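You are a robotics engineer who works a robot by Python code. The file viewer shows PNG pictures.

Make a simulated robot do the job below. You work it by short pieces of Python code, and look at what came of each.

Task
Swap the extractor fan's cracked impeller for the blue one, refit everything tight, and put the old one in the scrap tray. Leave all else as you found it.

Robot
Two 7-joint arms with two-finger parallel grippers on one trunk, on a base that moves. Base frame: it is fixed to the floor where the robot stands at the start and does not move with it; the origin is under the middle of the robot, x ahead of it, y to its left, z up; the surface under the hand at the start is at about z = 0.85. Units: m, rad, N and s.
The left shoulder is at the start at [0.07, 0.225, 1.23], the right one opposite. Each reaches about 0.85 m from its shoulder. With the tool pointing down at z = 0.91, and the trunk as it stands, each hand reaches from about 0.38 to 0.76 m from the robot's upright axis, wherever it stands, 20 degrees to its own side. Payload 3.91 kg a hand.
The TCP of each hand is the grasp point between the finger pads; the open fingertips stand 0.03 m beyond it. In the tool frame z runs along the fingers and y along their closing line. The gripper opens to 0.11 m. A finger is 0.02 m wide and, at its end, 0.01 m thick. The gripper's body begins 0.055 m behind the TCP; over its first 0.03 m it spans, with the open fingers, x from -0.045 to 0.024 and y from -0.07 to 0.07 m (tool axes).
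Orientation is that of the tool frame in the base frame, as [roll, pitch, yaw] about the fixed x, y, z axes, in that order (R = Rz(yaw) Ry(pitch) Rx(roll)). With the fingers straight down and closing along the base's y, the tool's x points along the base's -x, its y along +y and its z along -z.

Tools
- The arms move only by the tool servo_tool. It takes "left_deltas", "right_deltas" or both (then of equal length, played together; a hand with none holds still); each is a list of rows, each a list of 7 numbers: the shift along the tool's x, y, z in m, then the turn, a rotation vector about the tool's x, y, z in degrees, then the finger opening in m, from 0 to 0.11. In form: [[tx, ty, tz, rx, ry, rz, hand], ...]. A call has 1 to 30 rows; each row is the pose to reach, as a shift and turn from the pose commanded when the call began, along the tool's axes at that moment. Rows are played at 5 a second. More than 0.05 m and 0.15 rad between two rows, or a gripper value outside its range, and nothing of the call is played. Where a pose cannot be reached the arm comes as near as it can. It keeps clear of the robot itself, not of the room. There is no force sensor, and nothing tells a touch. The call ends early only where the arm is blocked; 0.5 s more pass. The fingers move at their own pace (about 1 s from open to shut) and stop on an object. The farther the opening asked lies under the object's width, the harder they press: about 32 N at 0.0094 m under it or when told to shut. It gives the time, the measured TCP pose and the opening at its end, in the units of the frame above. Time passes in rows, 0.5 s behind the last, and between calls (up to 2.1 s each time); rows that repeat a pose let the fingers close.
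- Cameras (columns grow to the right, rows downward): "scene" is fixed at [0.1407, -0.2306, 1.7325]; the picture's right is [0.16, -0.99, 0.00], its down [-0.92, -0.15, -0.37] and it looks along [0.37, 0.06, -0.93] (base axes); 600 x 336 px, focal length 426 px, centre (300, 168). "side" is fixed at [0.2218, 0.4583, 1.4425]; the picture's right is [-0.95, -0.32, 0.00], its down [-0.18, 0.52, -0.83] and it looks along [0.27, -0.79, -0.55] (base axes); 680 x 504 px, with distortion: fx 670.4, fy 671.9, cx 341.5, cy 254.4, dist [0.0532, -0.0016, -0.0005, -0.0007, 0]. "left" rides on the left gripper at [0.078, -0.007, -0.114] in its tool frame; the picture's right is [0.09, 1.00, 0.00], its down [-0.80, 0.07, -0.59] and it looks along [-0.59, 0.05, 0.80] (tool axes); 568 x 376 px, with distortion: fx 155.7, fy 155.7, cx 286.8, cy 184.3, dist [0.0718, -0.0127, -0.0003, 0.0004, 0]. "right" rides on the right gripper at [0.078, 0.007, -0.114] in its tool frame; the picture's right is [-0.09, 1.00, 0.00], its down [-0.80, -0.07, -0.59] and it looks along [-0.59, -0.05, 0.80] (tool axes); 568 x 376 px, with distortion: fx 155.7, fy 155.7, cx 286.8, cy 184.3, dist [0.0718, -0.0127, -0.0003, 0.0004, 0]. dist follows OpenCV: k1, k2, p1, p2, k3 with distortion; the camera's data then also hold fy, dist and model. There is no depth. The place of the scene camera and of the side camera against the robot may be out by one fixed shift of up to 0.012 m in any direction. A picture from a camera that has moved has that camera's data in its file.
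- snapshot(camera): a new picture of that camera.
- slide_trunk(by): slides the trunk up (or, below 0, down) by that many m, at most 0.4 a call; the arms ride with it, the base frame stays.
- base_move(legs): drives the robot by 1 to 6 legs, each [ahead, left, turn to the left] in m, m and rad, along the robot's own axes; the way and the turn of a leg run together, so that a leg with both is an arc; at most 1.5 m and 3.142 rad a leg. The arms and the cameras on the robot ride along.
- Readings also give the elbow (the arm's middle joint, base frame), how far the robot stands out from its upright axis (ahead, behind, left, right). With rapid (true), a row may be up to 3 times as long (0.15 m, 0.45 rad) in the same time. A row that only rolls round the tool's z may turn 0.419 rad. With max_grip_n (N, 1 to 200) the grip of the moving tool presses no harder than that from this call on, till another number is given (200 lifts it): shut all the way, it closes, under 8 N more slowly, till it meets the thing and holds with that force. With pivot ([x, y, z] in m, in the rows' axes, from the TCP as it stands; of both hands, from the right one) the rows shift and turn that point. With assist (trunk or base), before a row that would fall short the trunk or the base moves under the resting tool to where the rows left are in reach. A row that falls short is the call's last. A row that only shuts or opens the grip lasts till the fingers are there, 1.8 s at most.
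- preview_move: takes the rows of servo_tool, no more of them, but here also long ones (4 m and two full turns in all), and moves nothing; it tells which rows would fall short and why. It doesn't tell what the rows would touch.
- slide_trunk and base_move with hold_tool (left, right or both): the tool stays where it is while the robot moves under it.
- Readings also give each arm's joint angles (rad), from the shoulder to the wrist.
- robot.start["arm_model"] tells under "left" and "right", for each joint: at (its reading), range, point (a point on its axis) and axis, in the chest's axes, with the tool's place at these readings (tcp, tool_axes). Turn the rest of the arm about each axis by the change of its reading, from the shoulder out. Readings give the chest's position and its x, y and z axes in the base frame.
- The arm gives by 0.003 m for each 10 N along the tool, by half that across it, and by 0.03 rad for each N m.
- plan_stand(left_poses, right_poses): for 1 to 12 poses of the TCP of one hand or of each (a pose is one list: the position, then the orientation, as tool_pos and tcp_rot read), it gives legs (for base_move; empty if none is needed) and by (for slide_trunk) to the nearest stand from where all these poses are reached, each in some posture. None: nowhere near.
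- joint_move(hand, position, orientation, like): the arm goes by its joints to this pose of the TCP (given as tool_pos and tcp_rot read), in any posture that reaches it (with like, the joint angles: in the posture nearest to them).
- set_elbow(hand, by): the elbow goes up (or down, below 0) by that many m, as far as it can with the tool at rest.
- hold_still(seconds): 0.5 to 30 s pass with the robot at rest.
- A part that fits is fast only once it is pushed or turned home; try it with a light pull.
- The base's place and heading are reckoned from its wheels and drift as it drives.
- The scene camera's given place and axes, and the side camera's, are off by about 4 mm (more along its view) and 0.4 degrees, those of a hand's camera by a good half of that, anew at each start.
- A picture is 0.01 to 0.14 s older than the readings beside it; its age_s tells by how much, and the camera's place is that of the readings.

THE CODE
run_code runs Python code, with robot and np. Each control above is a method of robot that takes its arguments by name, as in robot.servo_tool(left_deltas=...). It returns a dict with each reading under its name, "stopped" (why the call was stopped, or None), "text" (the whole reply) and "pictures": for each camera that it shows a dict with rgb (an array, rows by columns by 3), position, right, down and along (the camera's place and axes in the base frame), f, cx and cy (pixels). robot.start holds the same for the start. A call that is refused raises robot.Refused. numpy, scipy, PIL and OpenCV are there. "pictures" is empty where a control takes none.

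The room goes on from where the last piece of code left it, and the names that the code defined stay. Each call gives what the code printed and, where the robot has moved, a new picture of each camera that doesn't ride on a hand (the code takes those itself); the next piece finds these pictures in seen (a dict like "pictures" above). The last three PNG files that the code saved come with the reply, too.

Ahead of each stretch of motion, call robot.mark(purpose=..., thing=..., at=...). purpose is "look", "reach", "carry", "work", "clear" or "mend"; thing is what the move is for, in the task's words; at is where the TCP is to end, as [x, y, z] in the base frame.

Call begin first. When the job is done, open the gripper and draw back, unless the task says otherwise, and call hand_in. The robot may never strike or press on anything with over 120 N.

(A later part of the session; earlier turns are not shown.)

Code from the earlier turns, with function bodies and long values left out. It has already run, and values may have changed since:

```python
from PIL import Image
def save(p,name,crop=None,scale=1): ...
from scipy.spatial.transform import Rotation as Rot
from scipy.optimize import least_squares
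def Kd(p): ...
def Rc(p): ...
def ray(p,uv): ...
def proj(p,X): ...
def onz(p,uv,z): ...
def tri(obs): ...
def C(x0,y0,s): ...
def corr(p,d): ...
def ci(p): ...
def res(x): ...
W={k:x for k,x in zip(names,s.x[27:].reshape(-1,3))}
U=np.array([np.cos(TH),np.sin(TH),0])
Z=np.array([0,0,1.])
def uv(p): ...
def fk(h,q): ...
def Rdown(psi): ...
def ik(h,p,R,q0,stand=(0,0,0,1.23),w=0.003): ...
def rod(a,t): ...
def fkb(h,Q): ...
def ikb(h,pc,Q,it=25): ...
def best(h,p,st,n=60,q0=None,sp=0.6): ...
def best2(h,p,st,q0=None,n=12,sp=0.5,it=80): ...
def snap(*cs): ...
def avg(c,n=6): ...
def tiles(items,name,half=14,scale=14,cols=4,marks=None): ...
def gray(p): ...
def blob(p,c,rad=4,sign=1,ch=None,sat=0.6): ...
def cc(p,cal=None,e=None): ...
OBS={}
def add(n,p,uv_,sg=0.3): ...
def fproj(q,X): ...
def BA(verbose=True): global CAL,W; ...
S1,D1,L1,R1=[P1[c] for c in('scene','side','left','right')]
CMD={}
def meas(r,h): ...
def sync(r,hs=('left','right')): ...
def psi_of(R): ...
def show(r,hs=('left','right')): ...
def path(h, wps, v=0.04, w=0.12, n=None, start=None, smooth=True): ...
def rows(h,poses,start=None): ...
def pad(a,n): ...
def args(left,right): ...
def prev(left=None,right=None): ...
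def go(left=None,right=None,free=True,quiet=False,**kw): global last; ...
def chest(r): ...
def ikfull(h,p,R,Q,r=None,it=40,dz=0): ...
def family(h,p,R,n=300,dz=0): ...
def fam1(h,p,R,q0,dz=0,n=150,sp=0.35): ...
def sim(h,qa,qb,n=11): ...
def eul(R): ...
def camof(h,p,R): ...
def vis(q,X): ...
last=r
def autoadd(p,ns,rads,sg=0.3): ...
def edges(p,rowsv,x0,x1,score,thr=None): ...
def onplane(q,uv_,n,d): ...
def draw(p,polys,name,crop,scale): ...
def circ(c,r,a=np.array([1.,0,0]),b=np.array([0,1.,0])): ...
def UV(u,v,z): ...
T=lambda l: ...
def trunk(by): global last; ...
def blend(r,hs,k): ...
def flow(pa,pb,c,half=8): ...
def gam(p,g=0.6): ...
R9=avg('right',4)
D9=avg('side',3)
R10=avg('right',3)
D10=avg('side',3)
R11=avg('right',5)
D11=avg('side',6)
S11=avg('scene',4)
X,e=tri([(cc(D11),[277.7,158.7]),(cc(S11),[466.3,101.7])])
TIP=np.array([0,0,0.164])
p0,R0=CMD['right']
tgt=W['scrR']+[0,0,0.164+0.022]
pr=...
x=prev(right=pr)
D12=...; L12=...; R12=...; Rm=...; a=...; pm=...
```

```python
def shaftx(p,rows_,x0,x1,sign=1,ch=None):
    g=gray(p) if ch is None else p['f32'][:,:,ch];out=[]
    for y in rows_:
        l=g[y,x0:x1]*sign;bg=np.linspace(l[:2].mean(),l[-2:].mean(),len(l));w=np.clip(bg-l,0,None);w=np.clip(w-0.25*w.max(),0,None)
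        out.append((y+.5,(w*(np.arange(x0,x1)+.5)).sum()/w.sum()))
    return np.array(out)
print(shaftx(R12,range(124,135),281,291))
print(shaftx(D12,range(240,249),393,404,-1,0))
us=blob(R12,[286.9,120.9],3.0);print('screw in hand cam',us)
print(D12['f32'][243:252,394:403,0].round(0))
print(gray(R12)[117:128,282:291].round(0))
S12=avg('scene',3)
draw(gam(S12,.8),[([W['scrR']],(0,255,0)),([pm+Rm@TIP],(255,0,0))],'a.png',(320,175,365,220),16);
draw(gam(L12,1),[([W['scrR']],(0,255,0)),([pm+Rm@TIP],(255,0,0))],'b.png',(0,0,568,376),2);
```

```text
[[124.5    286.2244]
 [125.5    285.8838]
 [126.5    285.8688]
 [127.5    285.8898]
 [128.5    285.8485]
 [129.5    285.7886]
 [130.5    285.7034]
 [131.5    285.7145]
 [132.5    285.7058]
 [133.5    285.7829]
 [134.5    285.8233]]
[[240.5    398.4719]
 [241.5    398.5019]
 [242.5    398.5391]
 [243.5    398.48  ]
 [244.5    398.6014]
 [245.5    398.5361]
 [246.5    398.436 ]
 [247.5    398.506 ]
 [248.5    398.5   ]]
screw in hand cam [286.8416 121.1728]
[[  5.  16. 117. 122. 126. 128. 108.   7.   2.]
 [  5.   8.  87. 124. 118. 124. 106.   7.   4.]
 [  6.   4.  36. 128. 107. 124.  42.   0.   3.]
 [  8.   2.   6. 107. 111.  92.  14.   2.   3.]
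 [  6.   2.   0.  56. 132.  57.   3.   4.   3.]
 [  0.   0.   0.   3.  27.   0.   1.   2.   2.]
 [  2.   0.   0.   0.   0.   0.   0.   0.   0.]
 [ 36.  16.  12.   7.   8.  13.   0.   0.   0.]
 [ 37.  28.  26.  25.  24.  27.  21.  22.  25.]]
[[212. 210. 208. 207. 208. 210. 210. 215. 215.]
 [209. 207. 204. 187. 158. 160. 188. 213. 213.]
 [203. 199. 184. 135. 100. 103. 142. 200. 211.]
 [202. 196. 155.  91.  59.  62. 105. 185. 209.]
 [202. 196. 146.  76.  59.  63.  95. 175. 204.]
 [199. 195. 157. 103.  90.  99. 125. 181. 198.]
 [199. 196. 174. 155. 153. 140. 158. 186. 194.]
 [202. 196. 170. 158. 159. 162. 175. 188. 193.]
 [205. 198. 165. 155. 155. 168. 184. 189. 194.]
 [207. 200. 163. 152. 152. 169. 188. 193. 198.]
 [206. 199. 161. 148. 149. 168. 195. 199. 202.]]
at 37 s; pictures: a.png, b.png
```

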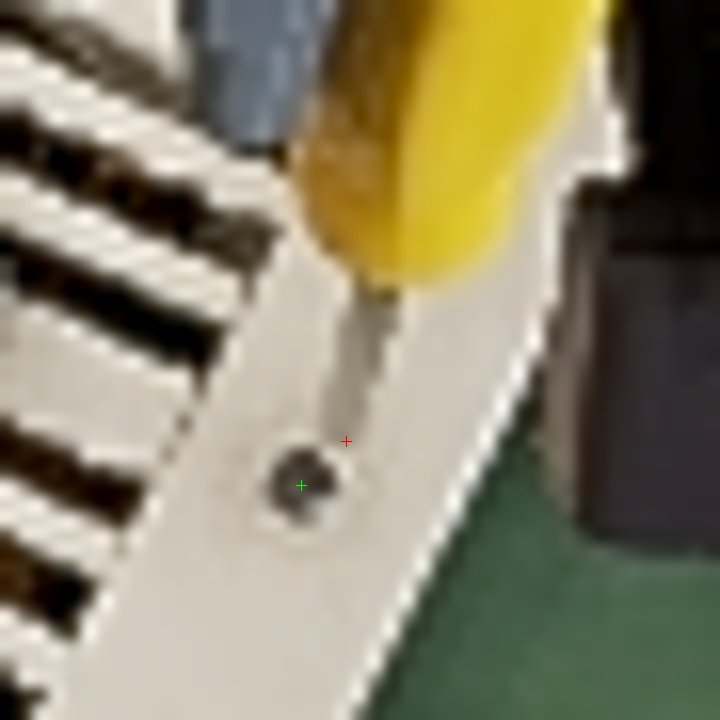

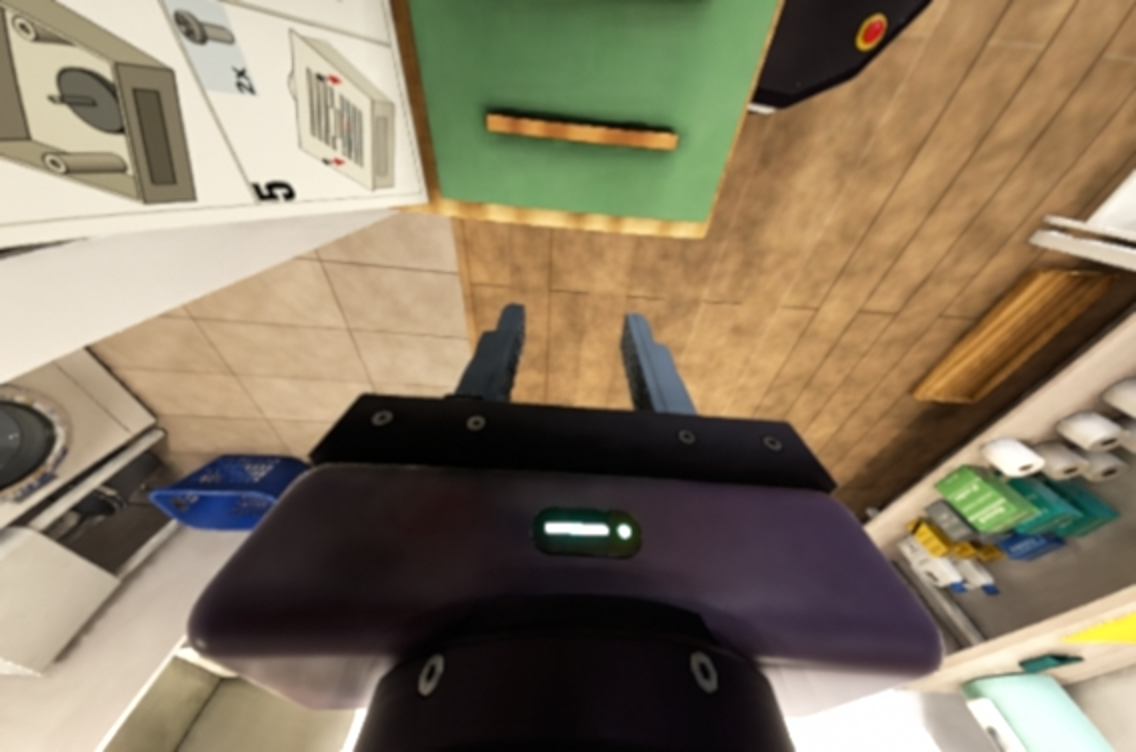

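```python
def anchored(p,X,u):
    # camera turned slightly so that point X falls on pixel u
    q=cc(p);o,v=ray(q,u);w=X-o;w/=np.linalg.norm(w);Rr=Rot.from_rotvec(np.cross(v,w)).as_matrix()
    for k in('right','down','along'):q[k]=Rr@q[k]
    return q
def linedist(q,X,ax,pts_):
    a,b=fproj(q,X),fproj(q,X+0.03*ax);d=(b-a)/np.linalg.norm(b-a);return (pts_-a)@np.array([-d[1],d[0]])
sS=shaftx(S12,range(194,202),338,348)[:,::-1];print(sS.T)
sR=shaftx(R12,range(125,131),281,291)[:,::-1]
qR_=anchored(R12,W['scrR'],[286.95,121.0]);qD=anchored(D12,W['scrR'],OBS['scrR'][0][1]);qS=anchored(S12,W['scrR'],OBS['scrR'][1][1])
f=lambda X:np.r_[(fproj(qD,X)-[398.5,248.3])/0.2,linedist(qR_,X,Z,sR)/0.4,linedist(qS,X,Z,sS)/0.6]
s_=least_squares(f,pm+Rm@TIP,x_scale=1e-3);X=s_.x;print(s_.fun.round(1),X,'rel mm',(X-W['scrR'])*1000)
print('in tool (meas)',Rm.T@(X-pm),'(cmd)',CMD['right'][1].T@(X-CMD['right'][0]))
TIPC=Rc(qR_)@(X-qR_['position']);print('tip px',fproj(qR_,X),TIPC)
```

```text
[[343.3608 343.0876 342.68   342.6403 342.3997 341.6473 341.6709 341.4729]
 [194.5    195.5    196.5    197.5    198.5    199.5    200.5    201.5   ]]
[-0.3 -0.   0.1  0.2  0.1  0.2  0.4  0.6 -0.6 -0.5 -0.7 -0.2 -0.1 -0.8 -0.2 -0. ] [ 0.3872 -0.2772  0.9547] rel mm [-2.1854 -2.2656 21.3587]
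in tool (meas) [0.0014 0.0016 0.1642] (cmd) [ 0.002  -0.      0.1644]
tip px [285.9353 122.8764] [-0.0015 -0.1048  0.2685]
at 37 s; pictures: none, as the robot has not moved
```

```python
p0,R0=CMD['right'];d=W['scrR']+[0,0,0.0055]-X
go(right=path('right',[(p0+d*[1,1,0.6],None,None),(p0+d,None,None)],n=4),free=False)
def look(n,scr='scrR',ref=None,save_=True):
    Dn,Rn,Sn=avg('side',5),avg('right',4),avg('scene',3);Wp=W[scr] if isinstance(scr,str) else scr
    ims=[]
    for p,h in((Dn,15),(Rn,10),(Sn,10)):
        c=fproj(cc(p),Wp).round().astype(int)-[0,4 if p is Dn else 0]
        ims.append(draw(gam(p,.8),[([Wp],(0,255,0))],None,(c[0]-h,c[1]-h,c[0]+h,c[1]+h),480/(2*h)));print(p['name'],'crop0',c-h,'scale',480/(2*h))
    Image.fromarray(np.hstack(ims)).save(n);return Dn,Rn,Sn
D13,R13,S13=look('a.png')
print('expect tip px side',fproj(qD,W['scrR']+[0,0,0.0055]))
print(shaftx(D13,range(244,258),391,403,1,None).T)
print(gray(D13)[252:266,390:402].round(0))
```

```text
right err mm [ 0.1  0.5 -1. ] rot mrad [-0.5  0.9 -0.6]
right [ 0.3916 -0.2738  1.1023] psi 14.9 z [-0.0018 -0.0011 -1.    ] open 0.0309 q [ 1.86  0.76 -2.08  2.13 -1.21  0.02  2.74]
t 38.2 chest [-0.0041, -0.1503, 1.4147]
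side crop0 [381 243] scale 16.0
right crop0 [276 113] scale 24.0
scene crop0 [329 195] scale 24.0
expect tip px side [395.8649 258.7197]
[[244.5    245.5    246.5    247.5    248.5    249.5    250.5    251.5    252.5    253.5    254.5    255.5    256.5    257.5   ]
 [398.8195 398.1215 399.0703 397.185  399.1474 399.1039 399.6109 398.7528 393.6663 396.9955 397.3845 396.5213 395.3512 395.5769]]
[[148.  59.  44. 107. 139. 135. 127. 122.  45.  52.  49.  46.]
 [194. 205. 199. 108. 130. 133. 123. 113.  22.  44.  46.  45.]
 [183. 186. 196. 115. 106. 121. 110.  79.  11.  24.  27.  28.]
 [181. 181. 189. 125.  82. 107.  92. 105.  86.  24.  17.   9.]
 [179. 179. 185. 177.  75.  95.  81. 150. 162. 182. 178.  55.]
 [179. 179. 182. 180. 112.  72.  99. 155. 161. 174. 183. 199.]
 [181. 177. 186. 185. 134.  77. 138. 159. 162. 167. 174. 189.]
 [179. 174. 185. 146.  54.  31.  49.  96. 161. 171. 176. 183.]
 [177. 174. 175.  94.  79.  19.  12.  22.  86. 171. 184. 186.]
 [181. 183. 119.  99.  90.  48.  33.  59. 133. 177. 184. 183.]
 [173. 174. 100.  86. 102. 121. 112. 106. 109. 161. 180. 183.]
 [165. 171. 123.  49.  57.  72.  68.  64.  86. 167. 177. 179.]
 [164. 173. 179. 142.  69.  49.  38. 114. 156. 189. 184. 182.]
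 [162. 164. 169. 160. 178. 188. 191. 188. 176. 180. 182. 183.]]
at 38 s; pictures: scene, side, a.png
```

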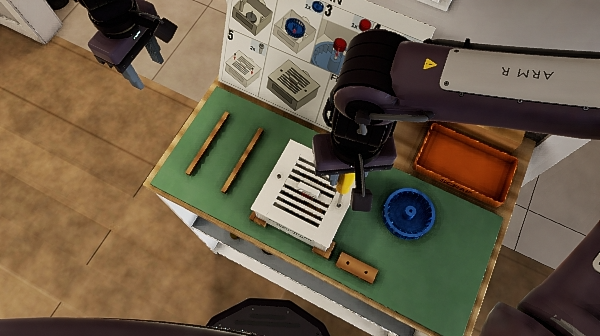

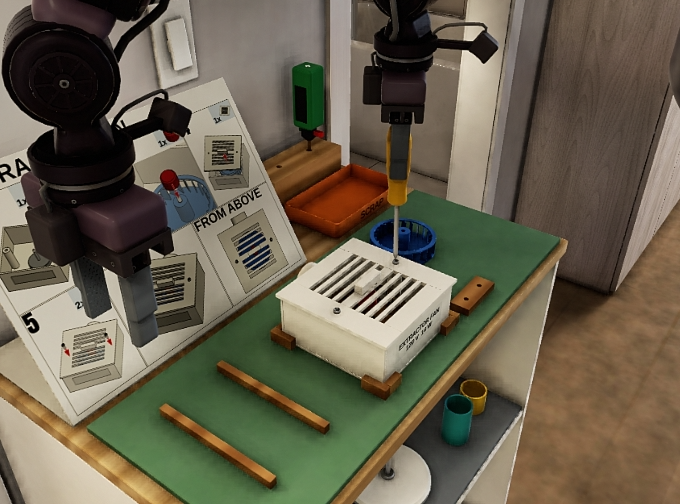

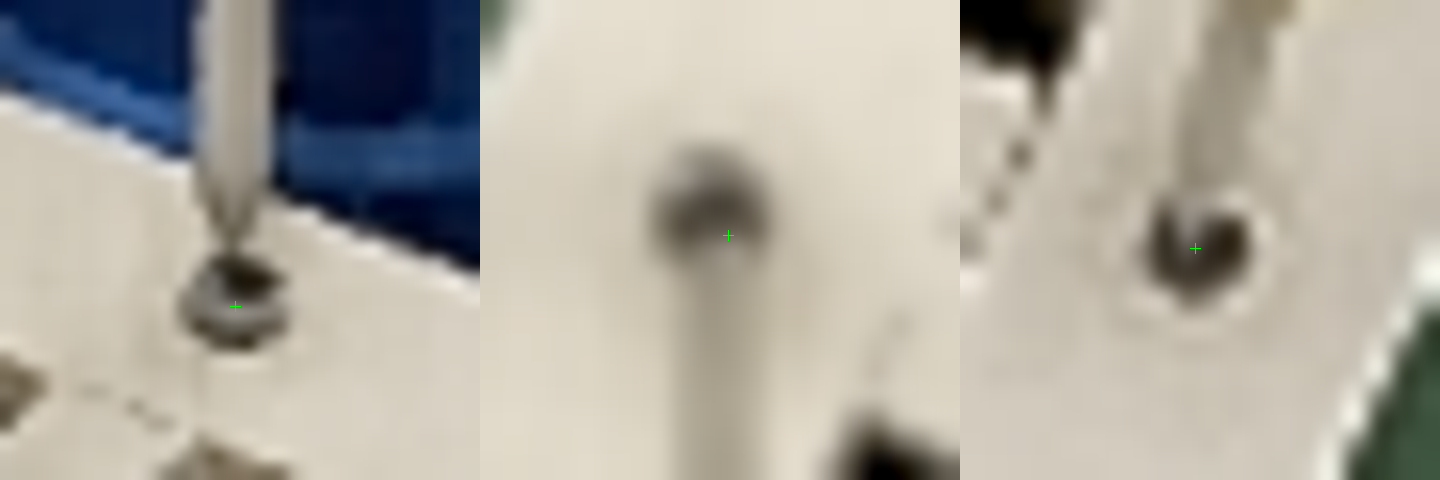

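```python
TIP=np.array([0.0015,0.0005,0.1645])
p0,R0=CMD['right'];A=p0+R0@TIP+[-0.0005,-0.0005,0];print('cmd tip',A)
PSI=np.radians(15)
def at(tip,psi,g=0.0): 
    R=Rdown(psi);return (np.array(tip)-R@TIP,R,g)
robot.mark(purpose='work',thing='unscrew the right grille screw',at=[float(a) for a in at(A-0.008*Z,PSI)[0]])
ps=[at(A-dz*Z,PSI) for dz in(0.003,0.006,0.008)]
go(right=ps,free=False)
D14,R14,S14=look('a.png')
A=A-0.008*Z
ps=[at(A,PSI+np.radians(a)) for a in(6,14,24,36,50,64,78,90)]
try:
    go(right=ps,free=False);PSI+=np.pi/2
except robot.Refused as e:print(e)
D15,R15,S15=look('b.png')
```

```text
cmd tip [ 0.3892 -0.2748  0.9388]
right err mm [1.6 1.1 1.9] rot mrad [-2.1  1.5 -1.2]
right [ 0.3924 -0.2738  1.0972] psi 14.9 z [-0.0015 -0.0021 -1.    ] open 0.0309 q [ 1.85  0.76 -2.08  2.12 -1.2   0.01  2.74]
t 39.1 chest [-0.0064, -0.1505, 1.4158]
side crop0 [381 243] scale 16.0
right crop0 [277 114] scale 24.0
scene crop0 [329 195] scale 24.0
right err mm [-0.6  1.   3.1] rot mrad [-4.9  6.6 -0. ]
right [ 0.3887 -0.2722  1.0984] psi 105.0 z [-0.0066 -0.0049 -1.    ] open 0.0309 q [ 1.97  0.69 -2.22  2.14 -1.1   0.06  1.21]
t 41.1 chest [-0.0068, -0.1502, 1.4138]
side crop0 [381 243] scale 16.0
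right crop0 [275 114] scale 24.0
scene crop0 [329 195] scale 24.0
at 41 s; pictures: scene, side, a.png, b.png
```

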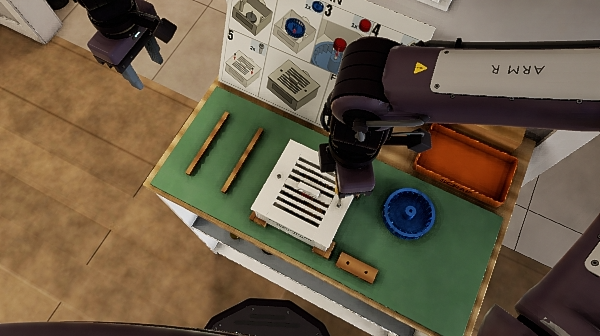

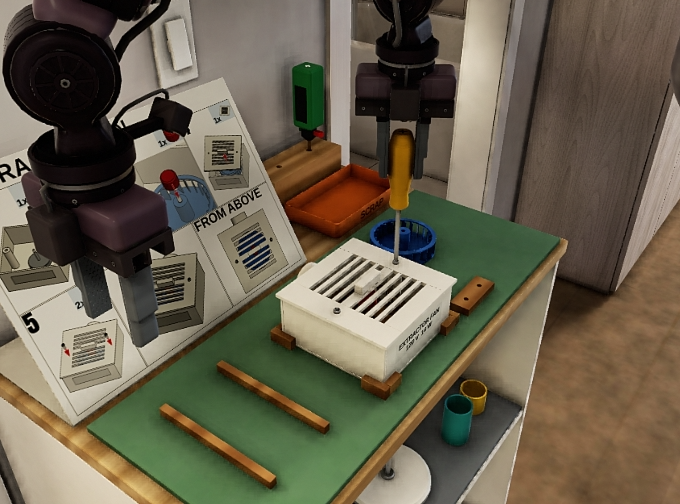

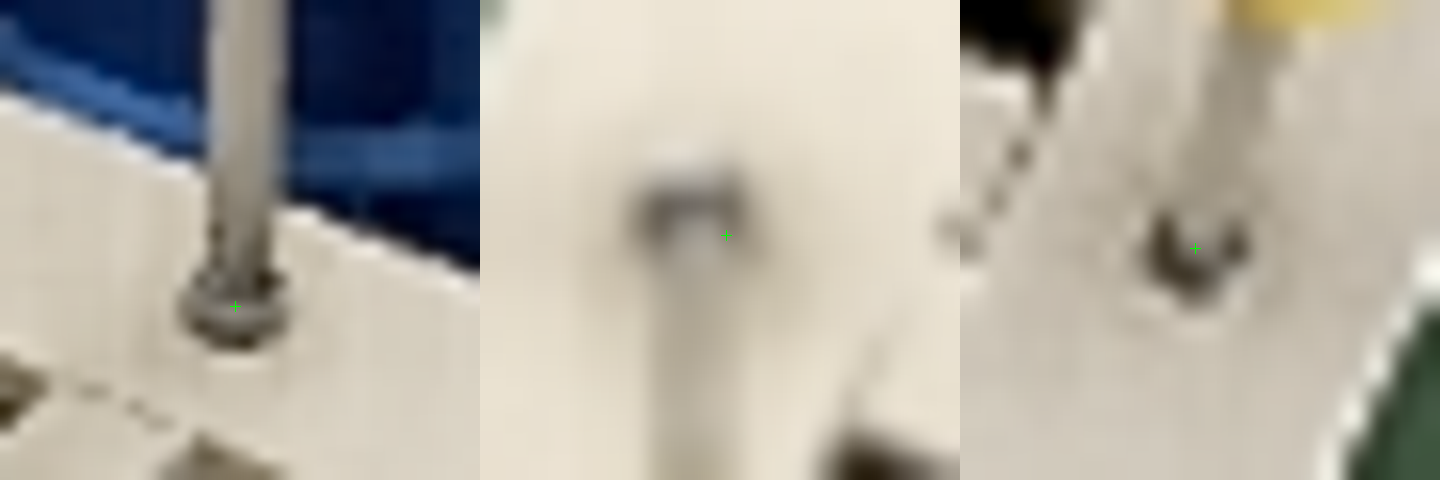

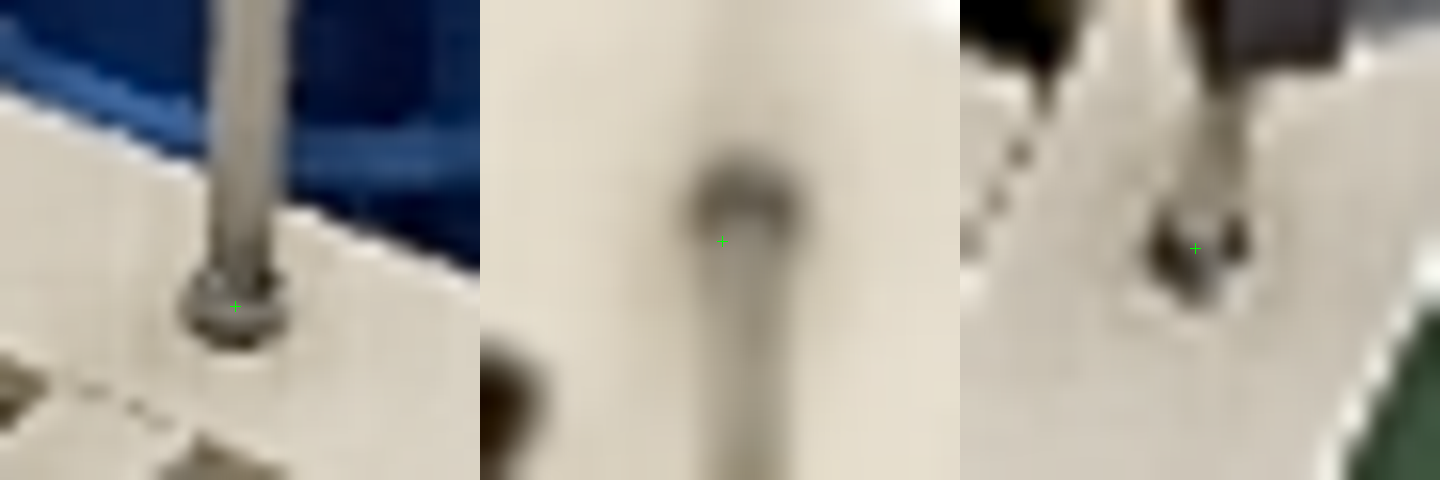

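```python
def stroke(A0,A1,p0,p1,step=21,g=0.0):
    tot=abs(np.degrees(p1-p0));n=int(np.ceil(tot/step+0.9));sp=np.ones(n);sp[0]=0.55;sp[-1]=0.55
    t=np.cumsum(sp)/sp.sum()
    return [at(A0+(A1-A0)*a,p0+(p1-p0)*a,g) for a in t]
ps=stroke(A,A+0.0007*Z,PSI,np.radians(330))
x=prev(right=ps)
go(right=ps,free=False);PSI=np.radians(330);A=A+0.0007*Z
D16,R16,S16=look('a.png')
print(gray(D15)[257:268,390:402].round(0));print(gray(D16)[257:268,390:402].round(0))
```

```text
right hand would fall short: row 10, 11, 12 (row 10: joint 5, 7 at its end (1 is at the shoulder); short by 0.001 m and 0.977 rad; another posture of the arm reaches the last pose; with assist the robot looks for a place from which the rows are in reach)
right err mm [-0.9 -0.4  2.8] rot mrad [-4.9 -5.3 -3. ]
right [ 0.3894 -0.2764  1.0988] psi -30.2 z [ 0.0053 -0.0049 -1.    ] open 0.0309 q [ 1.99  0.7  -2.24  2.15 -1.08  0.05 -2.71]
t 43.9 chest [-0.0042, -0.1504, 1.4112]
side crop0 [381 243] scale 16.0
right crop0 [277 112] scale 24.0
scene crop0 [329 195] scale 24.0
[[184. 182. 183. 181.  70.  91.  88.  78. 159. 184. 190. 200.]
 [182. 180. 184. 184.  69.  76.  65.  64. 165. 176. 177. 179.]
 [180. 178. 189. 151.  59.  69.  63.  57. 163. 179. 176. 176.]
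 [175. 176. 162.  78. 106.  63.  63.  21.  93. 178. 179. 187.]
 [174. 178. 120.  83.  85.  75.  55.  47. 128. 172. 174. 186.]
 [167. 169. 100.  82.  94. 106.  99.  94. 101. 154. 173. 184.]
 [160. 168. 123.  44.  52.  64.  63.  59.  84. 162. 174. 178.]
 [162. 170. 176. 138.  62.  45.  33. 103. 144. 183. 182. 181.]
 [161. 166. 173. 168. 180. 188. 190. 183. 168. 177. 178. 180.]
 [171. 174. 174. 169. 178. 182. 180. 177. 170. 180. 183. 185.]
 [178. 181. 181. 174. 181. 182. 182. 181. 177. 187. 190. 189.]]
[[182. 179. 181. 180.  96.  74.  63.  90. 165. 175. 183. 202.]
 [183. 178. 182. 180. 101.  59.  37. 100. 166. 169. 171. 180.]
 [180. 176. 188. 152.  54.  64.  45.  87. 163. 172. 170. 181.]
 [175. 174. 162.  50.  29.  47.  24.  15.  95. 178. 175. 183.]
 [174. 177. 119.  99. 113.  56.  30.  47. 142. 176. 175. 184.]
 [170. 173.  88.  82.  95. 110. 101.  95. 110. 164. 173. 182.]
 [160. 165. 113.  44.  53.  66.  63.  58.  90. 169. 175. 179.]
 [159. 166. 172. 134.  65.  45.  31. 103. 147. 187. 182. 180.]
 [158. 160. 167. 163. 184. 190. 190. 183. 170. 179. 179. 180.]
 [166. 169. 168. 164. 176. 181. 180. 178. 171. 181. 183. 186.]
 [171. 174. 177. 173. 180. 182. 182. 182. 178. 187. 189. 189.]]
at 44 s; pictures: scene, side, a.png
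```

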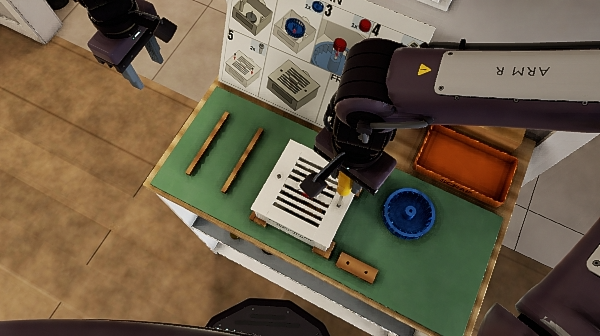

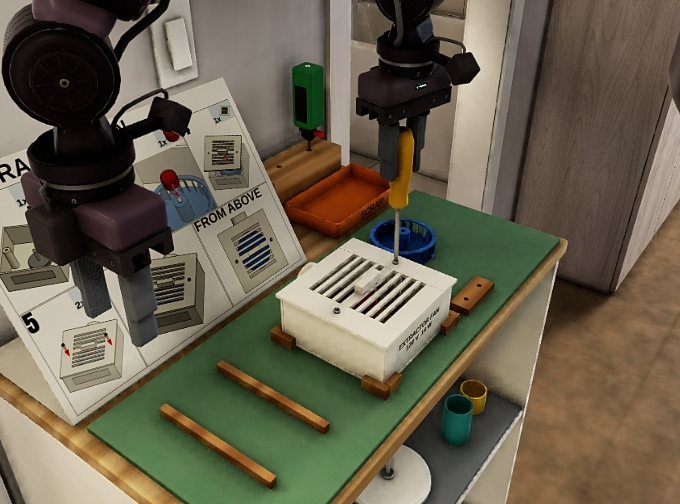

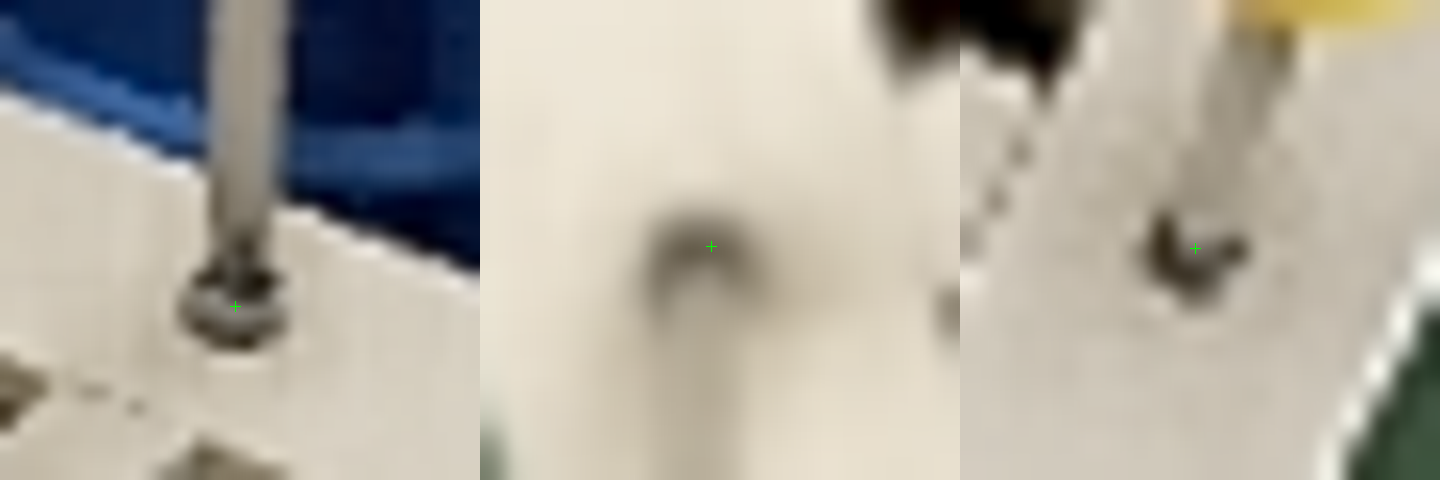

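```python
a=np.hstack([draw(gam(p,.8),[],None,(262,115,310,210),7) for p in(R12,R14,R15,R16)]);Image.fromarray(a).save('a.png')
a=np.hstack([draw(gam(p,.8),[],None,(385,180,410,272),11) for p in(D13,D14,D15,D16)]);Image.fromarray(a).save('b.png')
for p in(D13,D14,D15,D16):
    im=p['f32'];l=(im[190:215,395:402,0]-im[190:215,395:402,2]).mean(1);t=(l.max()+l.min())/2;i=np.where(l>t)[0].max();print('handle bottom row',190+i+.5+(l[i]-t)/(l[i]-l[i+1]))
```

```text
handle bottom row 205.3860045671463
handle bottom row 208.97153890132904
handle bottom row 209.71066857874393
handle bottom row 208.26646918058395
at 44 s; pictures: a.png, b.png
```

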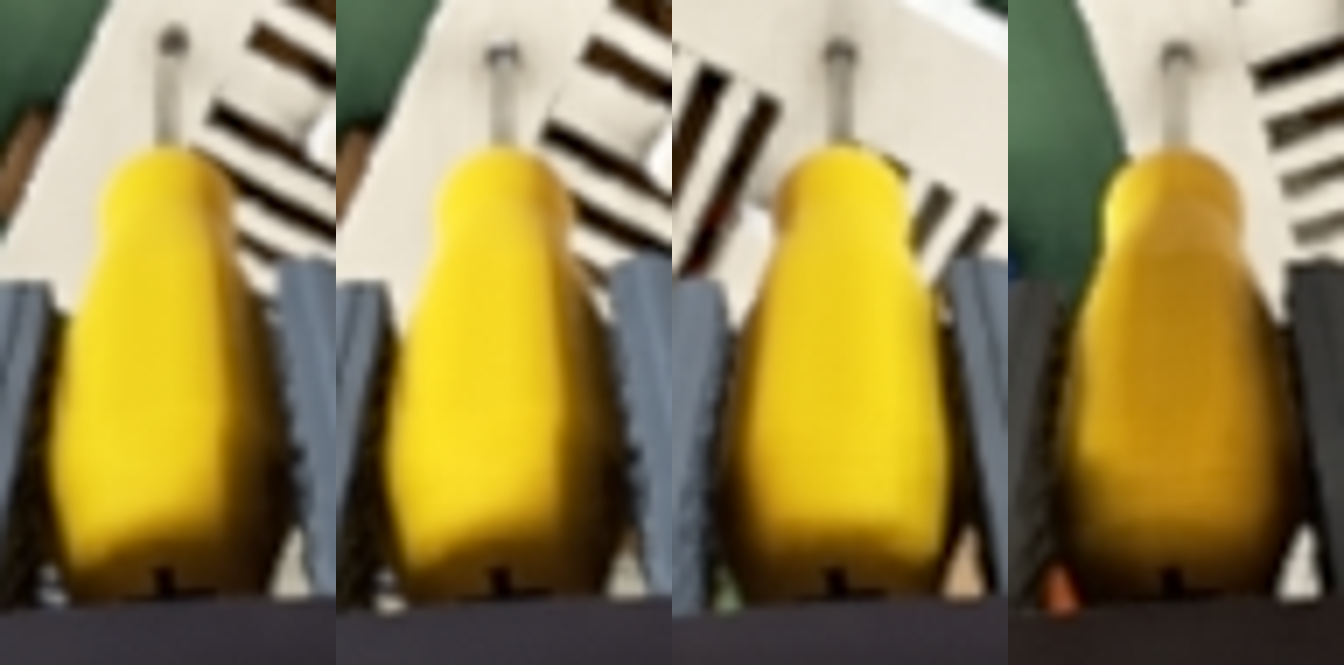

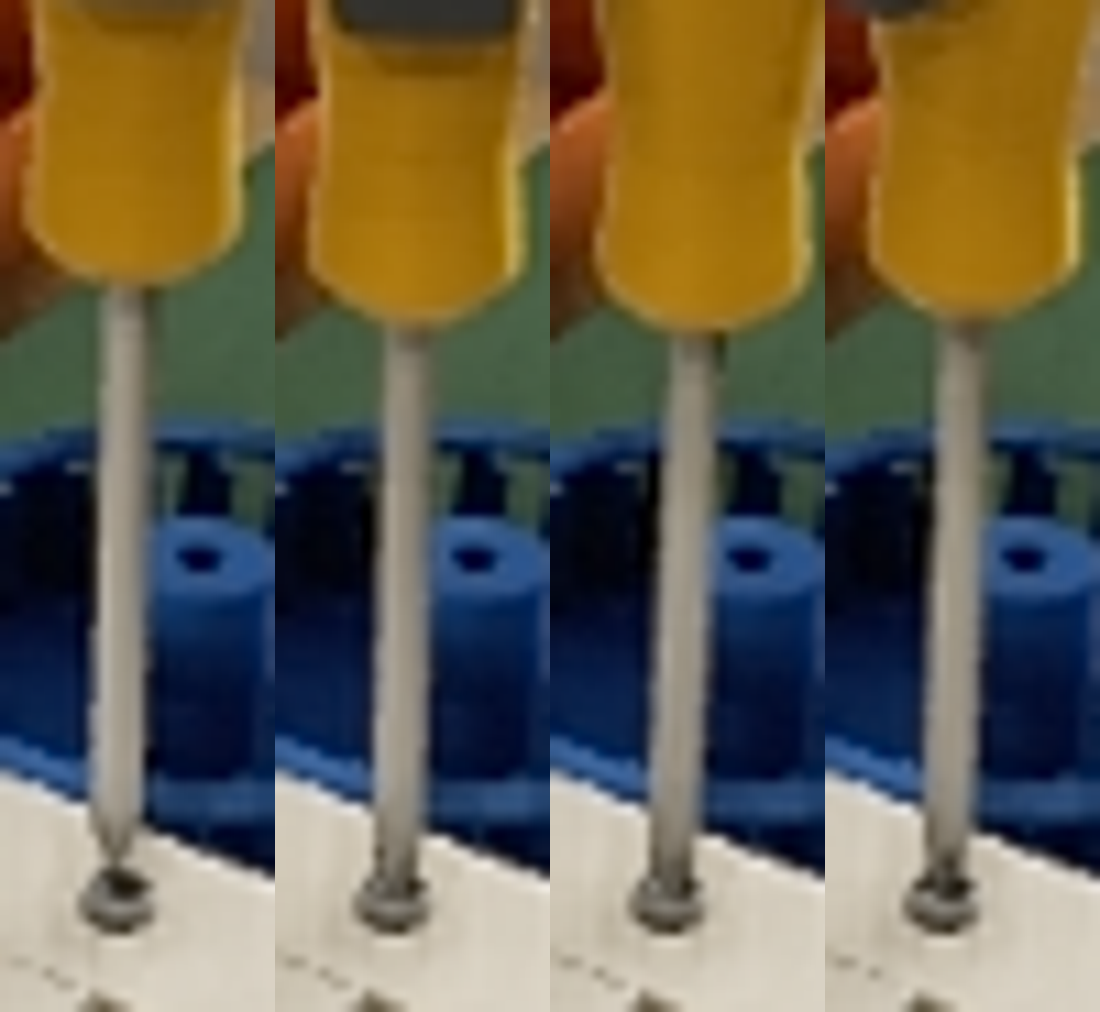

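```python
def rows(h,poses,start=None):
    p0,R0=start or CMD[h];out=[];pv=np.zeros(3)
    for p,R,g in poses:
        rv=Rot.from_matrix(R0.T@R).as_rotvec();n=np.linalg.norm(rv)
        if n>1e-6:
            alt=rv*(1-2*np.pi/n)
            if np.linalg.norm(alt-pv)<np.linalg.norm(rv-pv):rv=alt
        pv=rv;out.append([*map(float,R0.T@(p-p0)),*map(float,np.degrees(rv)),float(np.clip(g,0,0.11))])
    return out
def hrow(p,x0=395,y0=185,y1=218):
    im=p['f32'];l=(im[y0:y1,x0:x0+7,0]-im[y0:y1,x0:x0+7,2]).mean(1);t=(l.max()+l.min())/2;i=np.where(l>t)[0].max();return y0+i+.5+(l[i]-t)/(l[i]-l[i+1])
SEAT=np.r_[A[:2],0.9323]   # commanded tip at which the bit is just seated
up=SEAT+0.007*Z
ps=[at(SEAT+0.004*Z,PSI)]+stroke(up,up,PSI,np.radians(15),step=22.5)+[at(SEAT+dz*Z,np.radians(15)) for dz in(0.002,-0.003,-0.0075)]
print(len(ps));x=prev(right=ps)
go(right=ps,free=False);PSI=np.radians(15);A=SEAT-0.0075*Z
D17,R17,S17=look('a.png');print(hrow(D17))
a=np.hstack([draw(gam(p,.8),[],None,(262,115,310,210),7) for p in(R14,R17)]);Image.fromarray(a).save('b.png')
```

```text
19
every row is in reach
Traceback (most recent call last):
  File "code46", line 17, in <module>
    go(right=ps,free=False);PSI=np.radians(15);A=SEAT-0.0075*Z
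    ~~^^^^^^^^^^^^^^^^^^^^^
  File "code15", line 40, in go
    r=robot.servo_tool(**args(left,right),**kw);last=r;LOG.append(r)
Refused: row 2 steps farther than a row can; nothing moved
at 44 s; pictures: scene, side
```

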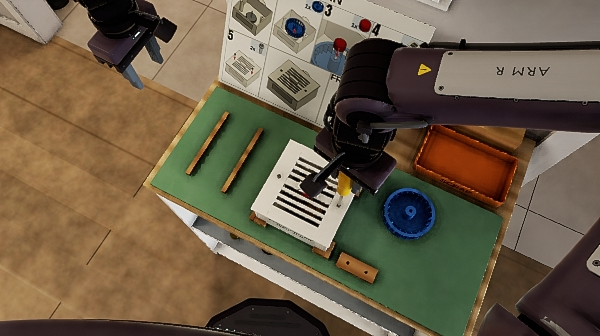

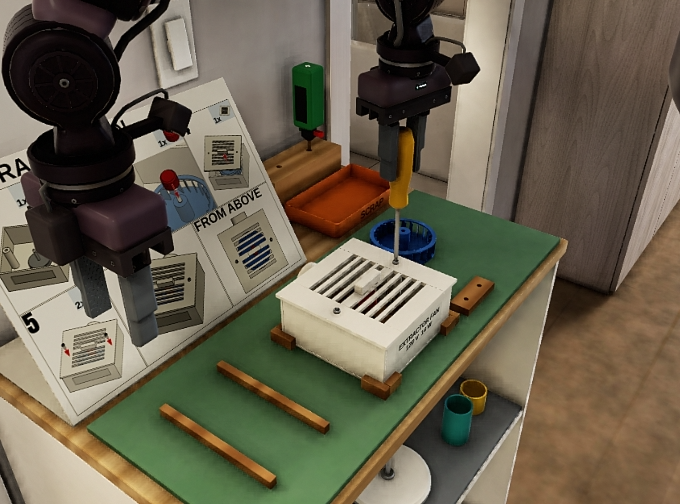

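```python
ps=[at(up,PSI)]+stroke(up,up,PSI,np.radians(15),step=22.5)+[at(SEAT+dz*Z,np.radians(15)) for dz in(0.002,-0.003,-0.0075)]
go(right=ps,free=False);PSI=np.radians(15);A=SEAT-0.0075*Z
D17,R17,S17=look('a.png');print(hrow(D17))
a=np.hstack([draw(gam(p,.8),[],None,(262,115,310,210),7) for p in(R14,R17)]);Image.fromarray(a).save('b.png')
```

```text
right err mm [0.2 1.  8.1] rot mrad [-3.   1.3  4.8]
right [ 0.391  -0.2739  1.0974] psi 15.3 z [-0.0012 -0.003  -1.    ] open 0.0309 q [ 1.76  0.78 -1.98  2.11 -1.27 -0.03  2.71]
t 48.2 chest [-0.0077, -0.1501, 1.4143]
side crop0 [381 243] scale 16.0
right crop0 [277 114] scale 24.0
scene crop0 [329 195] scale 24.0
209.1110343337059
at 48 s; pictures: scene, side, a.png, b.png
```

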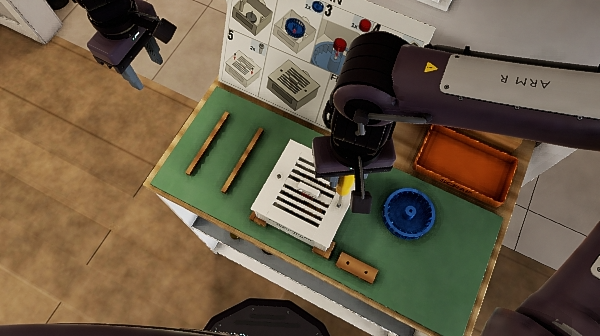

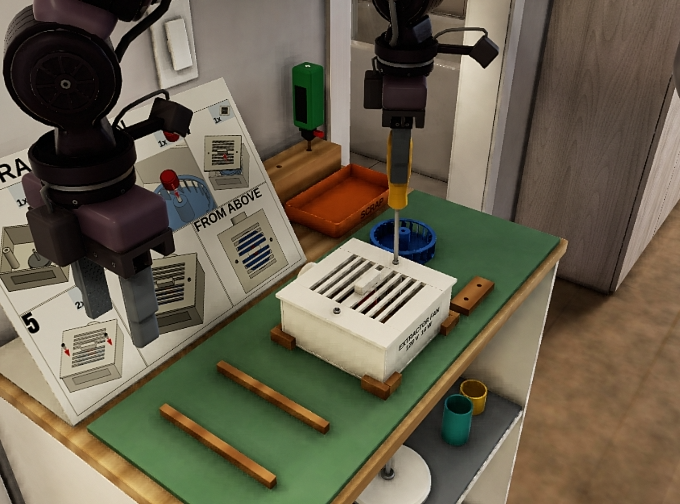

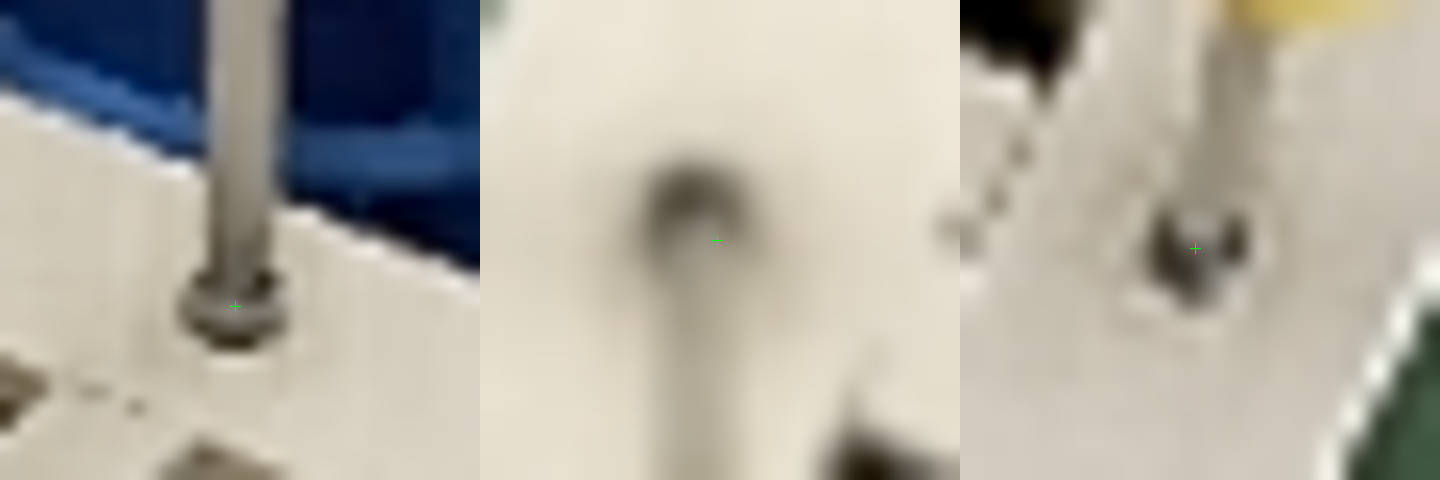

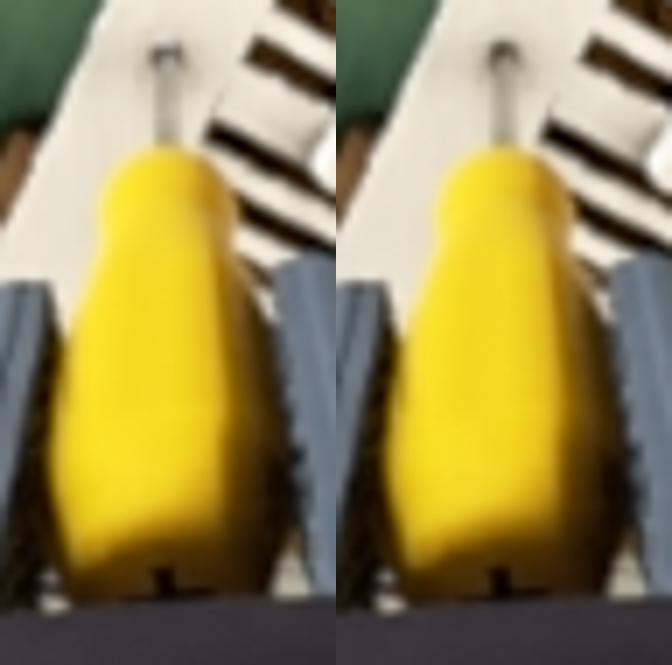

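```python
ps=[at(A,PSI+np.radians(a)) for a in(4,10,18,27,37,48,62,78,94,110,125,135)]
go(right=ps,free=False);PSI+=np.radians(135)
D18,R18,S18=look('a.png');print(hrow(D18))
print(gray(D17)[257:268,390:402].round(0));print(gray(D18)[257:268,390:402].round(0))
a=np.hstack([draw(gam(p,.8),[],None,(262,115,310,210),7) for p in(R17,R18)]);Image.fromarray(a).save('b.png')
```

```text
right err mm [-1.   1.4  8.4] rot mrad [-4.1  8.1  0.6]
right [ 0.3872 -0.2722  1.0977] psi 150.0 z [-0.0081 -0.0041 -1.    ] open 0.0309 q [ 1.94  0.7  -2.2   2.13 -1.11  0.05  0.42]
t 50.9 chest [-0.0078, -0.1499, 1.4154]
side crop0 [381 243] scale 16.0
right crop0 [276 112] scale 24.0
scene crop0 [329 195] scale 24.0
209.78571435809135
[[183. 179. 183. 161.  70.  88.  90.  83. 161. 181. 187. 199.]
 [182. 179. 181. 171.  62.  77.  71.  83. 166. 173. 175. 187.]
 [178. 176. 187. 151.  56.  74.  69.  85. 169. 176. 173. 185.]
 [176. 175. 162.  56.  47.  70.  68.  22. 103. 181. 175. 186.]
 [174. 173. 117.  86.  70.  77.  51.  52. 135. 178. 176. 186.]
 [166. 168.  90.  87.  97. 112.  98.  98. 110. 165. 175. 184.]
 [159. 166. 115.  46.  54.  68.  64.  58.  89. 169. 176. 180.]
 [160. 168. 173. 141.  51.  31.  33. 108. 149. 187. 183. 181.]
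 [159. 163. 169. 168. 187. 193. 189. 184. 172. 179. 179. 181.]
 [169. 172. 171. 167. 179. 183. 183. 180. 173. 181. 185. 187.]
 [176. 179. 179. 176. 182. 182. 184. 184. 179. 189. 190. 191.]]
[[184. 179. 180. 182. 125.  86.  78.  81. 171. 186. 195. 204.]
 [183. 176. 184. 188. 114.  56.  34.  85. 175. 178. 181. 183.]
 [178. 175. 191. 133.  60.  60.  38.  65. 173. 180. 179. 179.]
 [172. 172. 133.  29.  32.  55.  43.  19. 105. 179. 180. 188.]
 [175. 179. 106.  97.  70.  61.  51.  55. 136. 179. 177. 186.]
 [166. 171.  66.  87. 105. 112. 100. 100. 116. 167. 175. 184.]
 [159. 164. 110.  48.  56.  65.  65.  60.  92. 167. 176. 180.]
 [163. 168. 174. 133.  67.  72.  74. 111. 176. 187. 181. 180.]
 [162. 165. 164. 163. 180. 187. 187. 173. 172. 179. 179. 181.]
 [171. 172. 170. 165. 177. 180. 181. 177. 172. 182. 183. 186.]
 [176. 179. 179. 175. 181. 180. 180. 180. 177. 187. 189. 188.]]
at 51 s; pictures: scene, side, a.png, b.png
```

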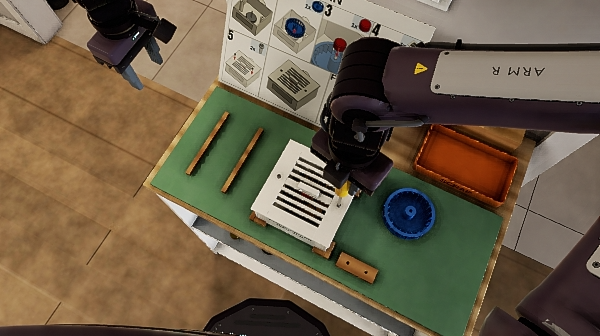

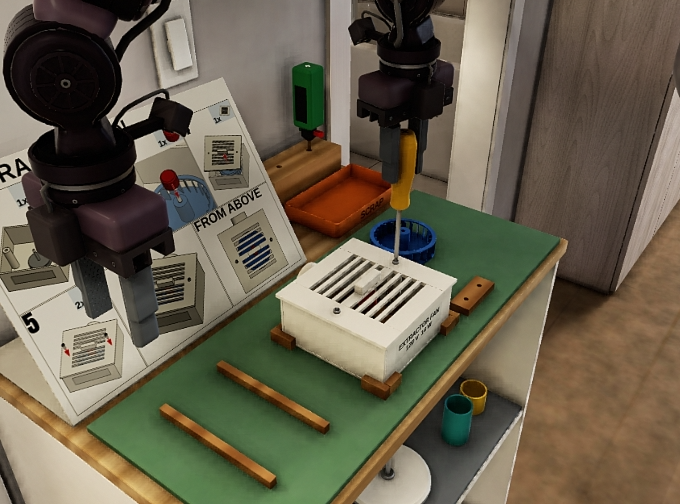

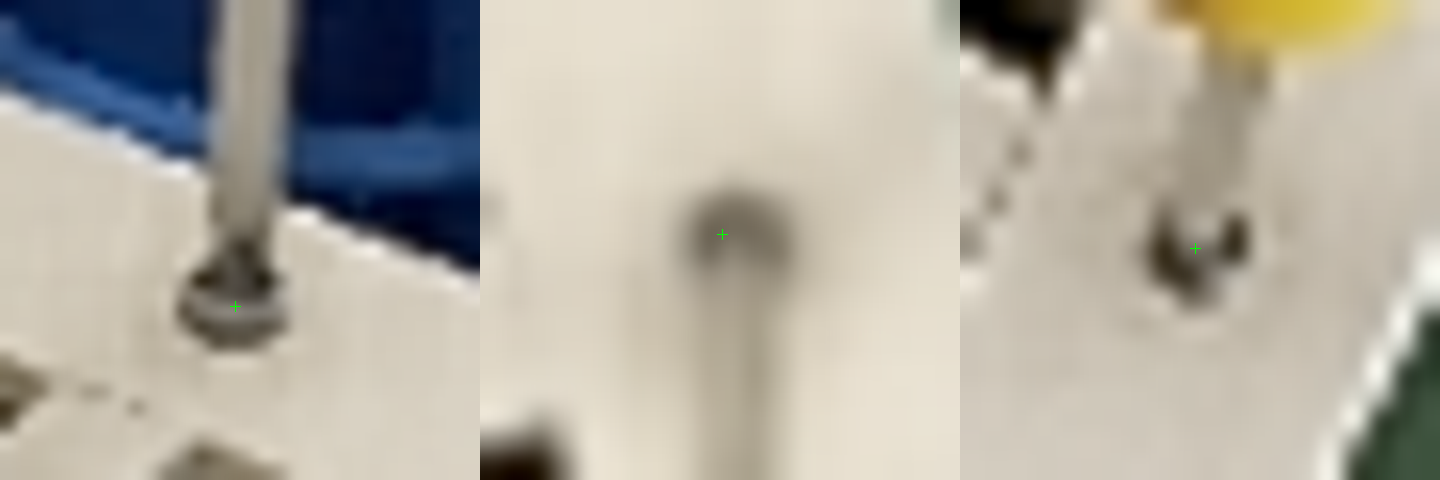

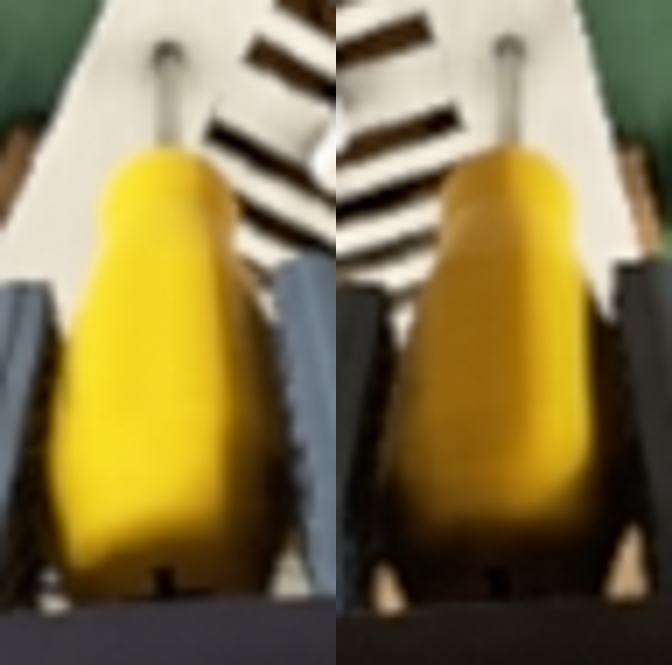

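```python
def retip(newtip,dA):
    global TIP,A,SEAT
    TIP=np.array(newtip);A=A+dA;SEAT=SEAT+dA
pc,Rc0=CMD['right']
retip([0.0026,0.0007,0.1645],np.array([-0.001,-0.0002,0]))
A0=pc+Rc0@TIP
ps=stroke(A0,A,PSI,np.radians(330),step=20)
go(right=ps,free=False);PSI=np.radians(330)
D19,R19,S19=look('a.png');print(hrow(D19))
print(gray(D19)[257:268,390:402].round(0))
def bottom(p,c,ref=None):
    g=gray(p);x=int(c[0]);y=int(c[1]);l=g[y-12:y+8,x-2:x+3].mean(1);bg=l[-3:].mean();i=np.where(l<bg*0.62)[0].max();t=bg*0.62
    return y-12+i+.5+(t-l[i])/(l[i+1]-l[i])
for p in(D1,D14,D15,D16,D17,D18,D19):print(round(bottom(p,(395.6,262)),2),end=' ')
```

```text
right err mm [1.  2.6 9.1] rot mrad [-7.8  5.7 -1. ]
right [ 0.3911 -0.2743  1.0984] psi -30.1 z [-0.0057 -0.0078 -1.    ] open 0.0308 q [ 2.    0.69 -2.25  2.13 -1.07  0.08 -2.72]
t 53.3 chest [-0.0075, -0.1486, 1.4118]
side crop0 [381 243] scale 16.0
right crop0 [277 114] scale 24.0
scene crop0 [329 195] scale 24.0
208.40357899665833
[[181. 178. 181. 184. 102.  51.  58.  82. 160. 179. 186. 199.]
 [180. 176. 185. 179.  97.  44.  51. 101. 176. 173. 173. 186.]
 [177. 176. 180.  84.  36.  49.  49.  59. 143. 172. 173. 182.]
 [172. 171. 126.  63.  20.  41.  26.  14. 122. 175. 175. 185.]
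 [172. 174. 107. 105.  75.  61.  44.  93. 173. 184. 172. 184.]
 [164. 168.  75.  63.  80. 103.  89.  77. 106. 166. 169. 179.]
 [153. 160. 126.  55.  37.  45.  47.  49. 112. 166. 170. 173.]
 [158. 164. 166. 149. 117.  92. 103. 133. 169. 178. 175. 177.]
 [155. 159. 154. 152. 153. 163. 159. 156. 160. 172. 174. 178.]
 [167. 170. 164. 160. 159. 175. 167. 163. 167. 178. 181. 184.]
 [172. 176. 174. 171. 167. 176. 171. 169. 174. 184. 186. 188.]]
264.78 264.83 264.86 264.86 264.88 264.76 264.4
at 53 s; pictures: scene, side, a.png
```

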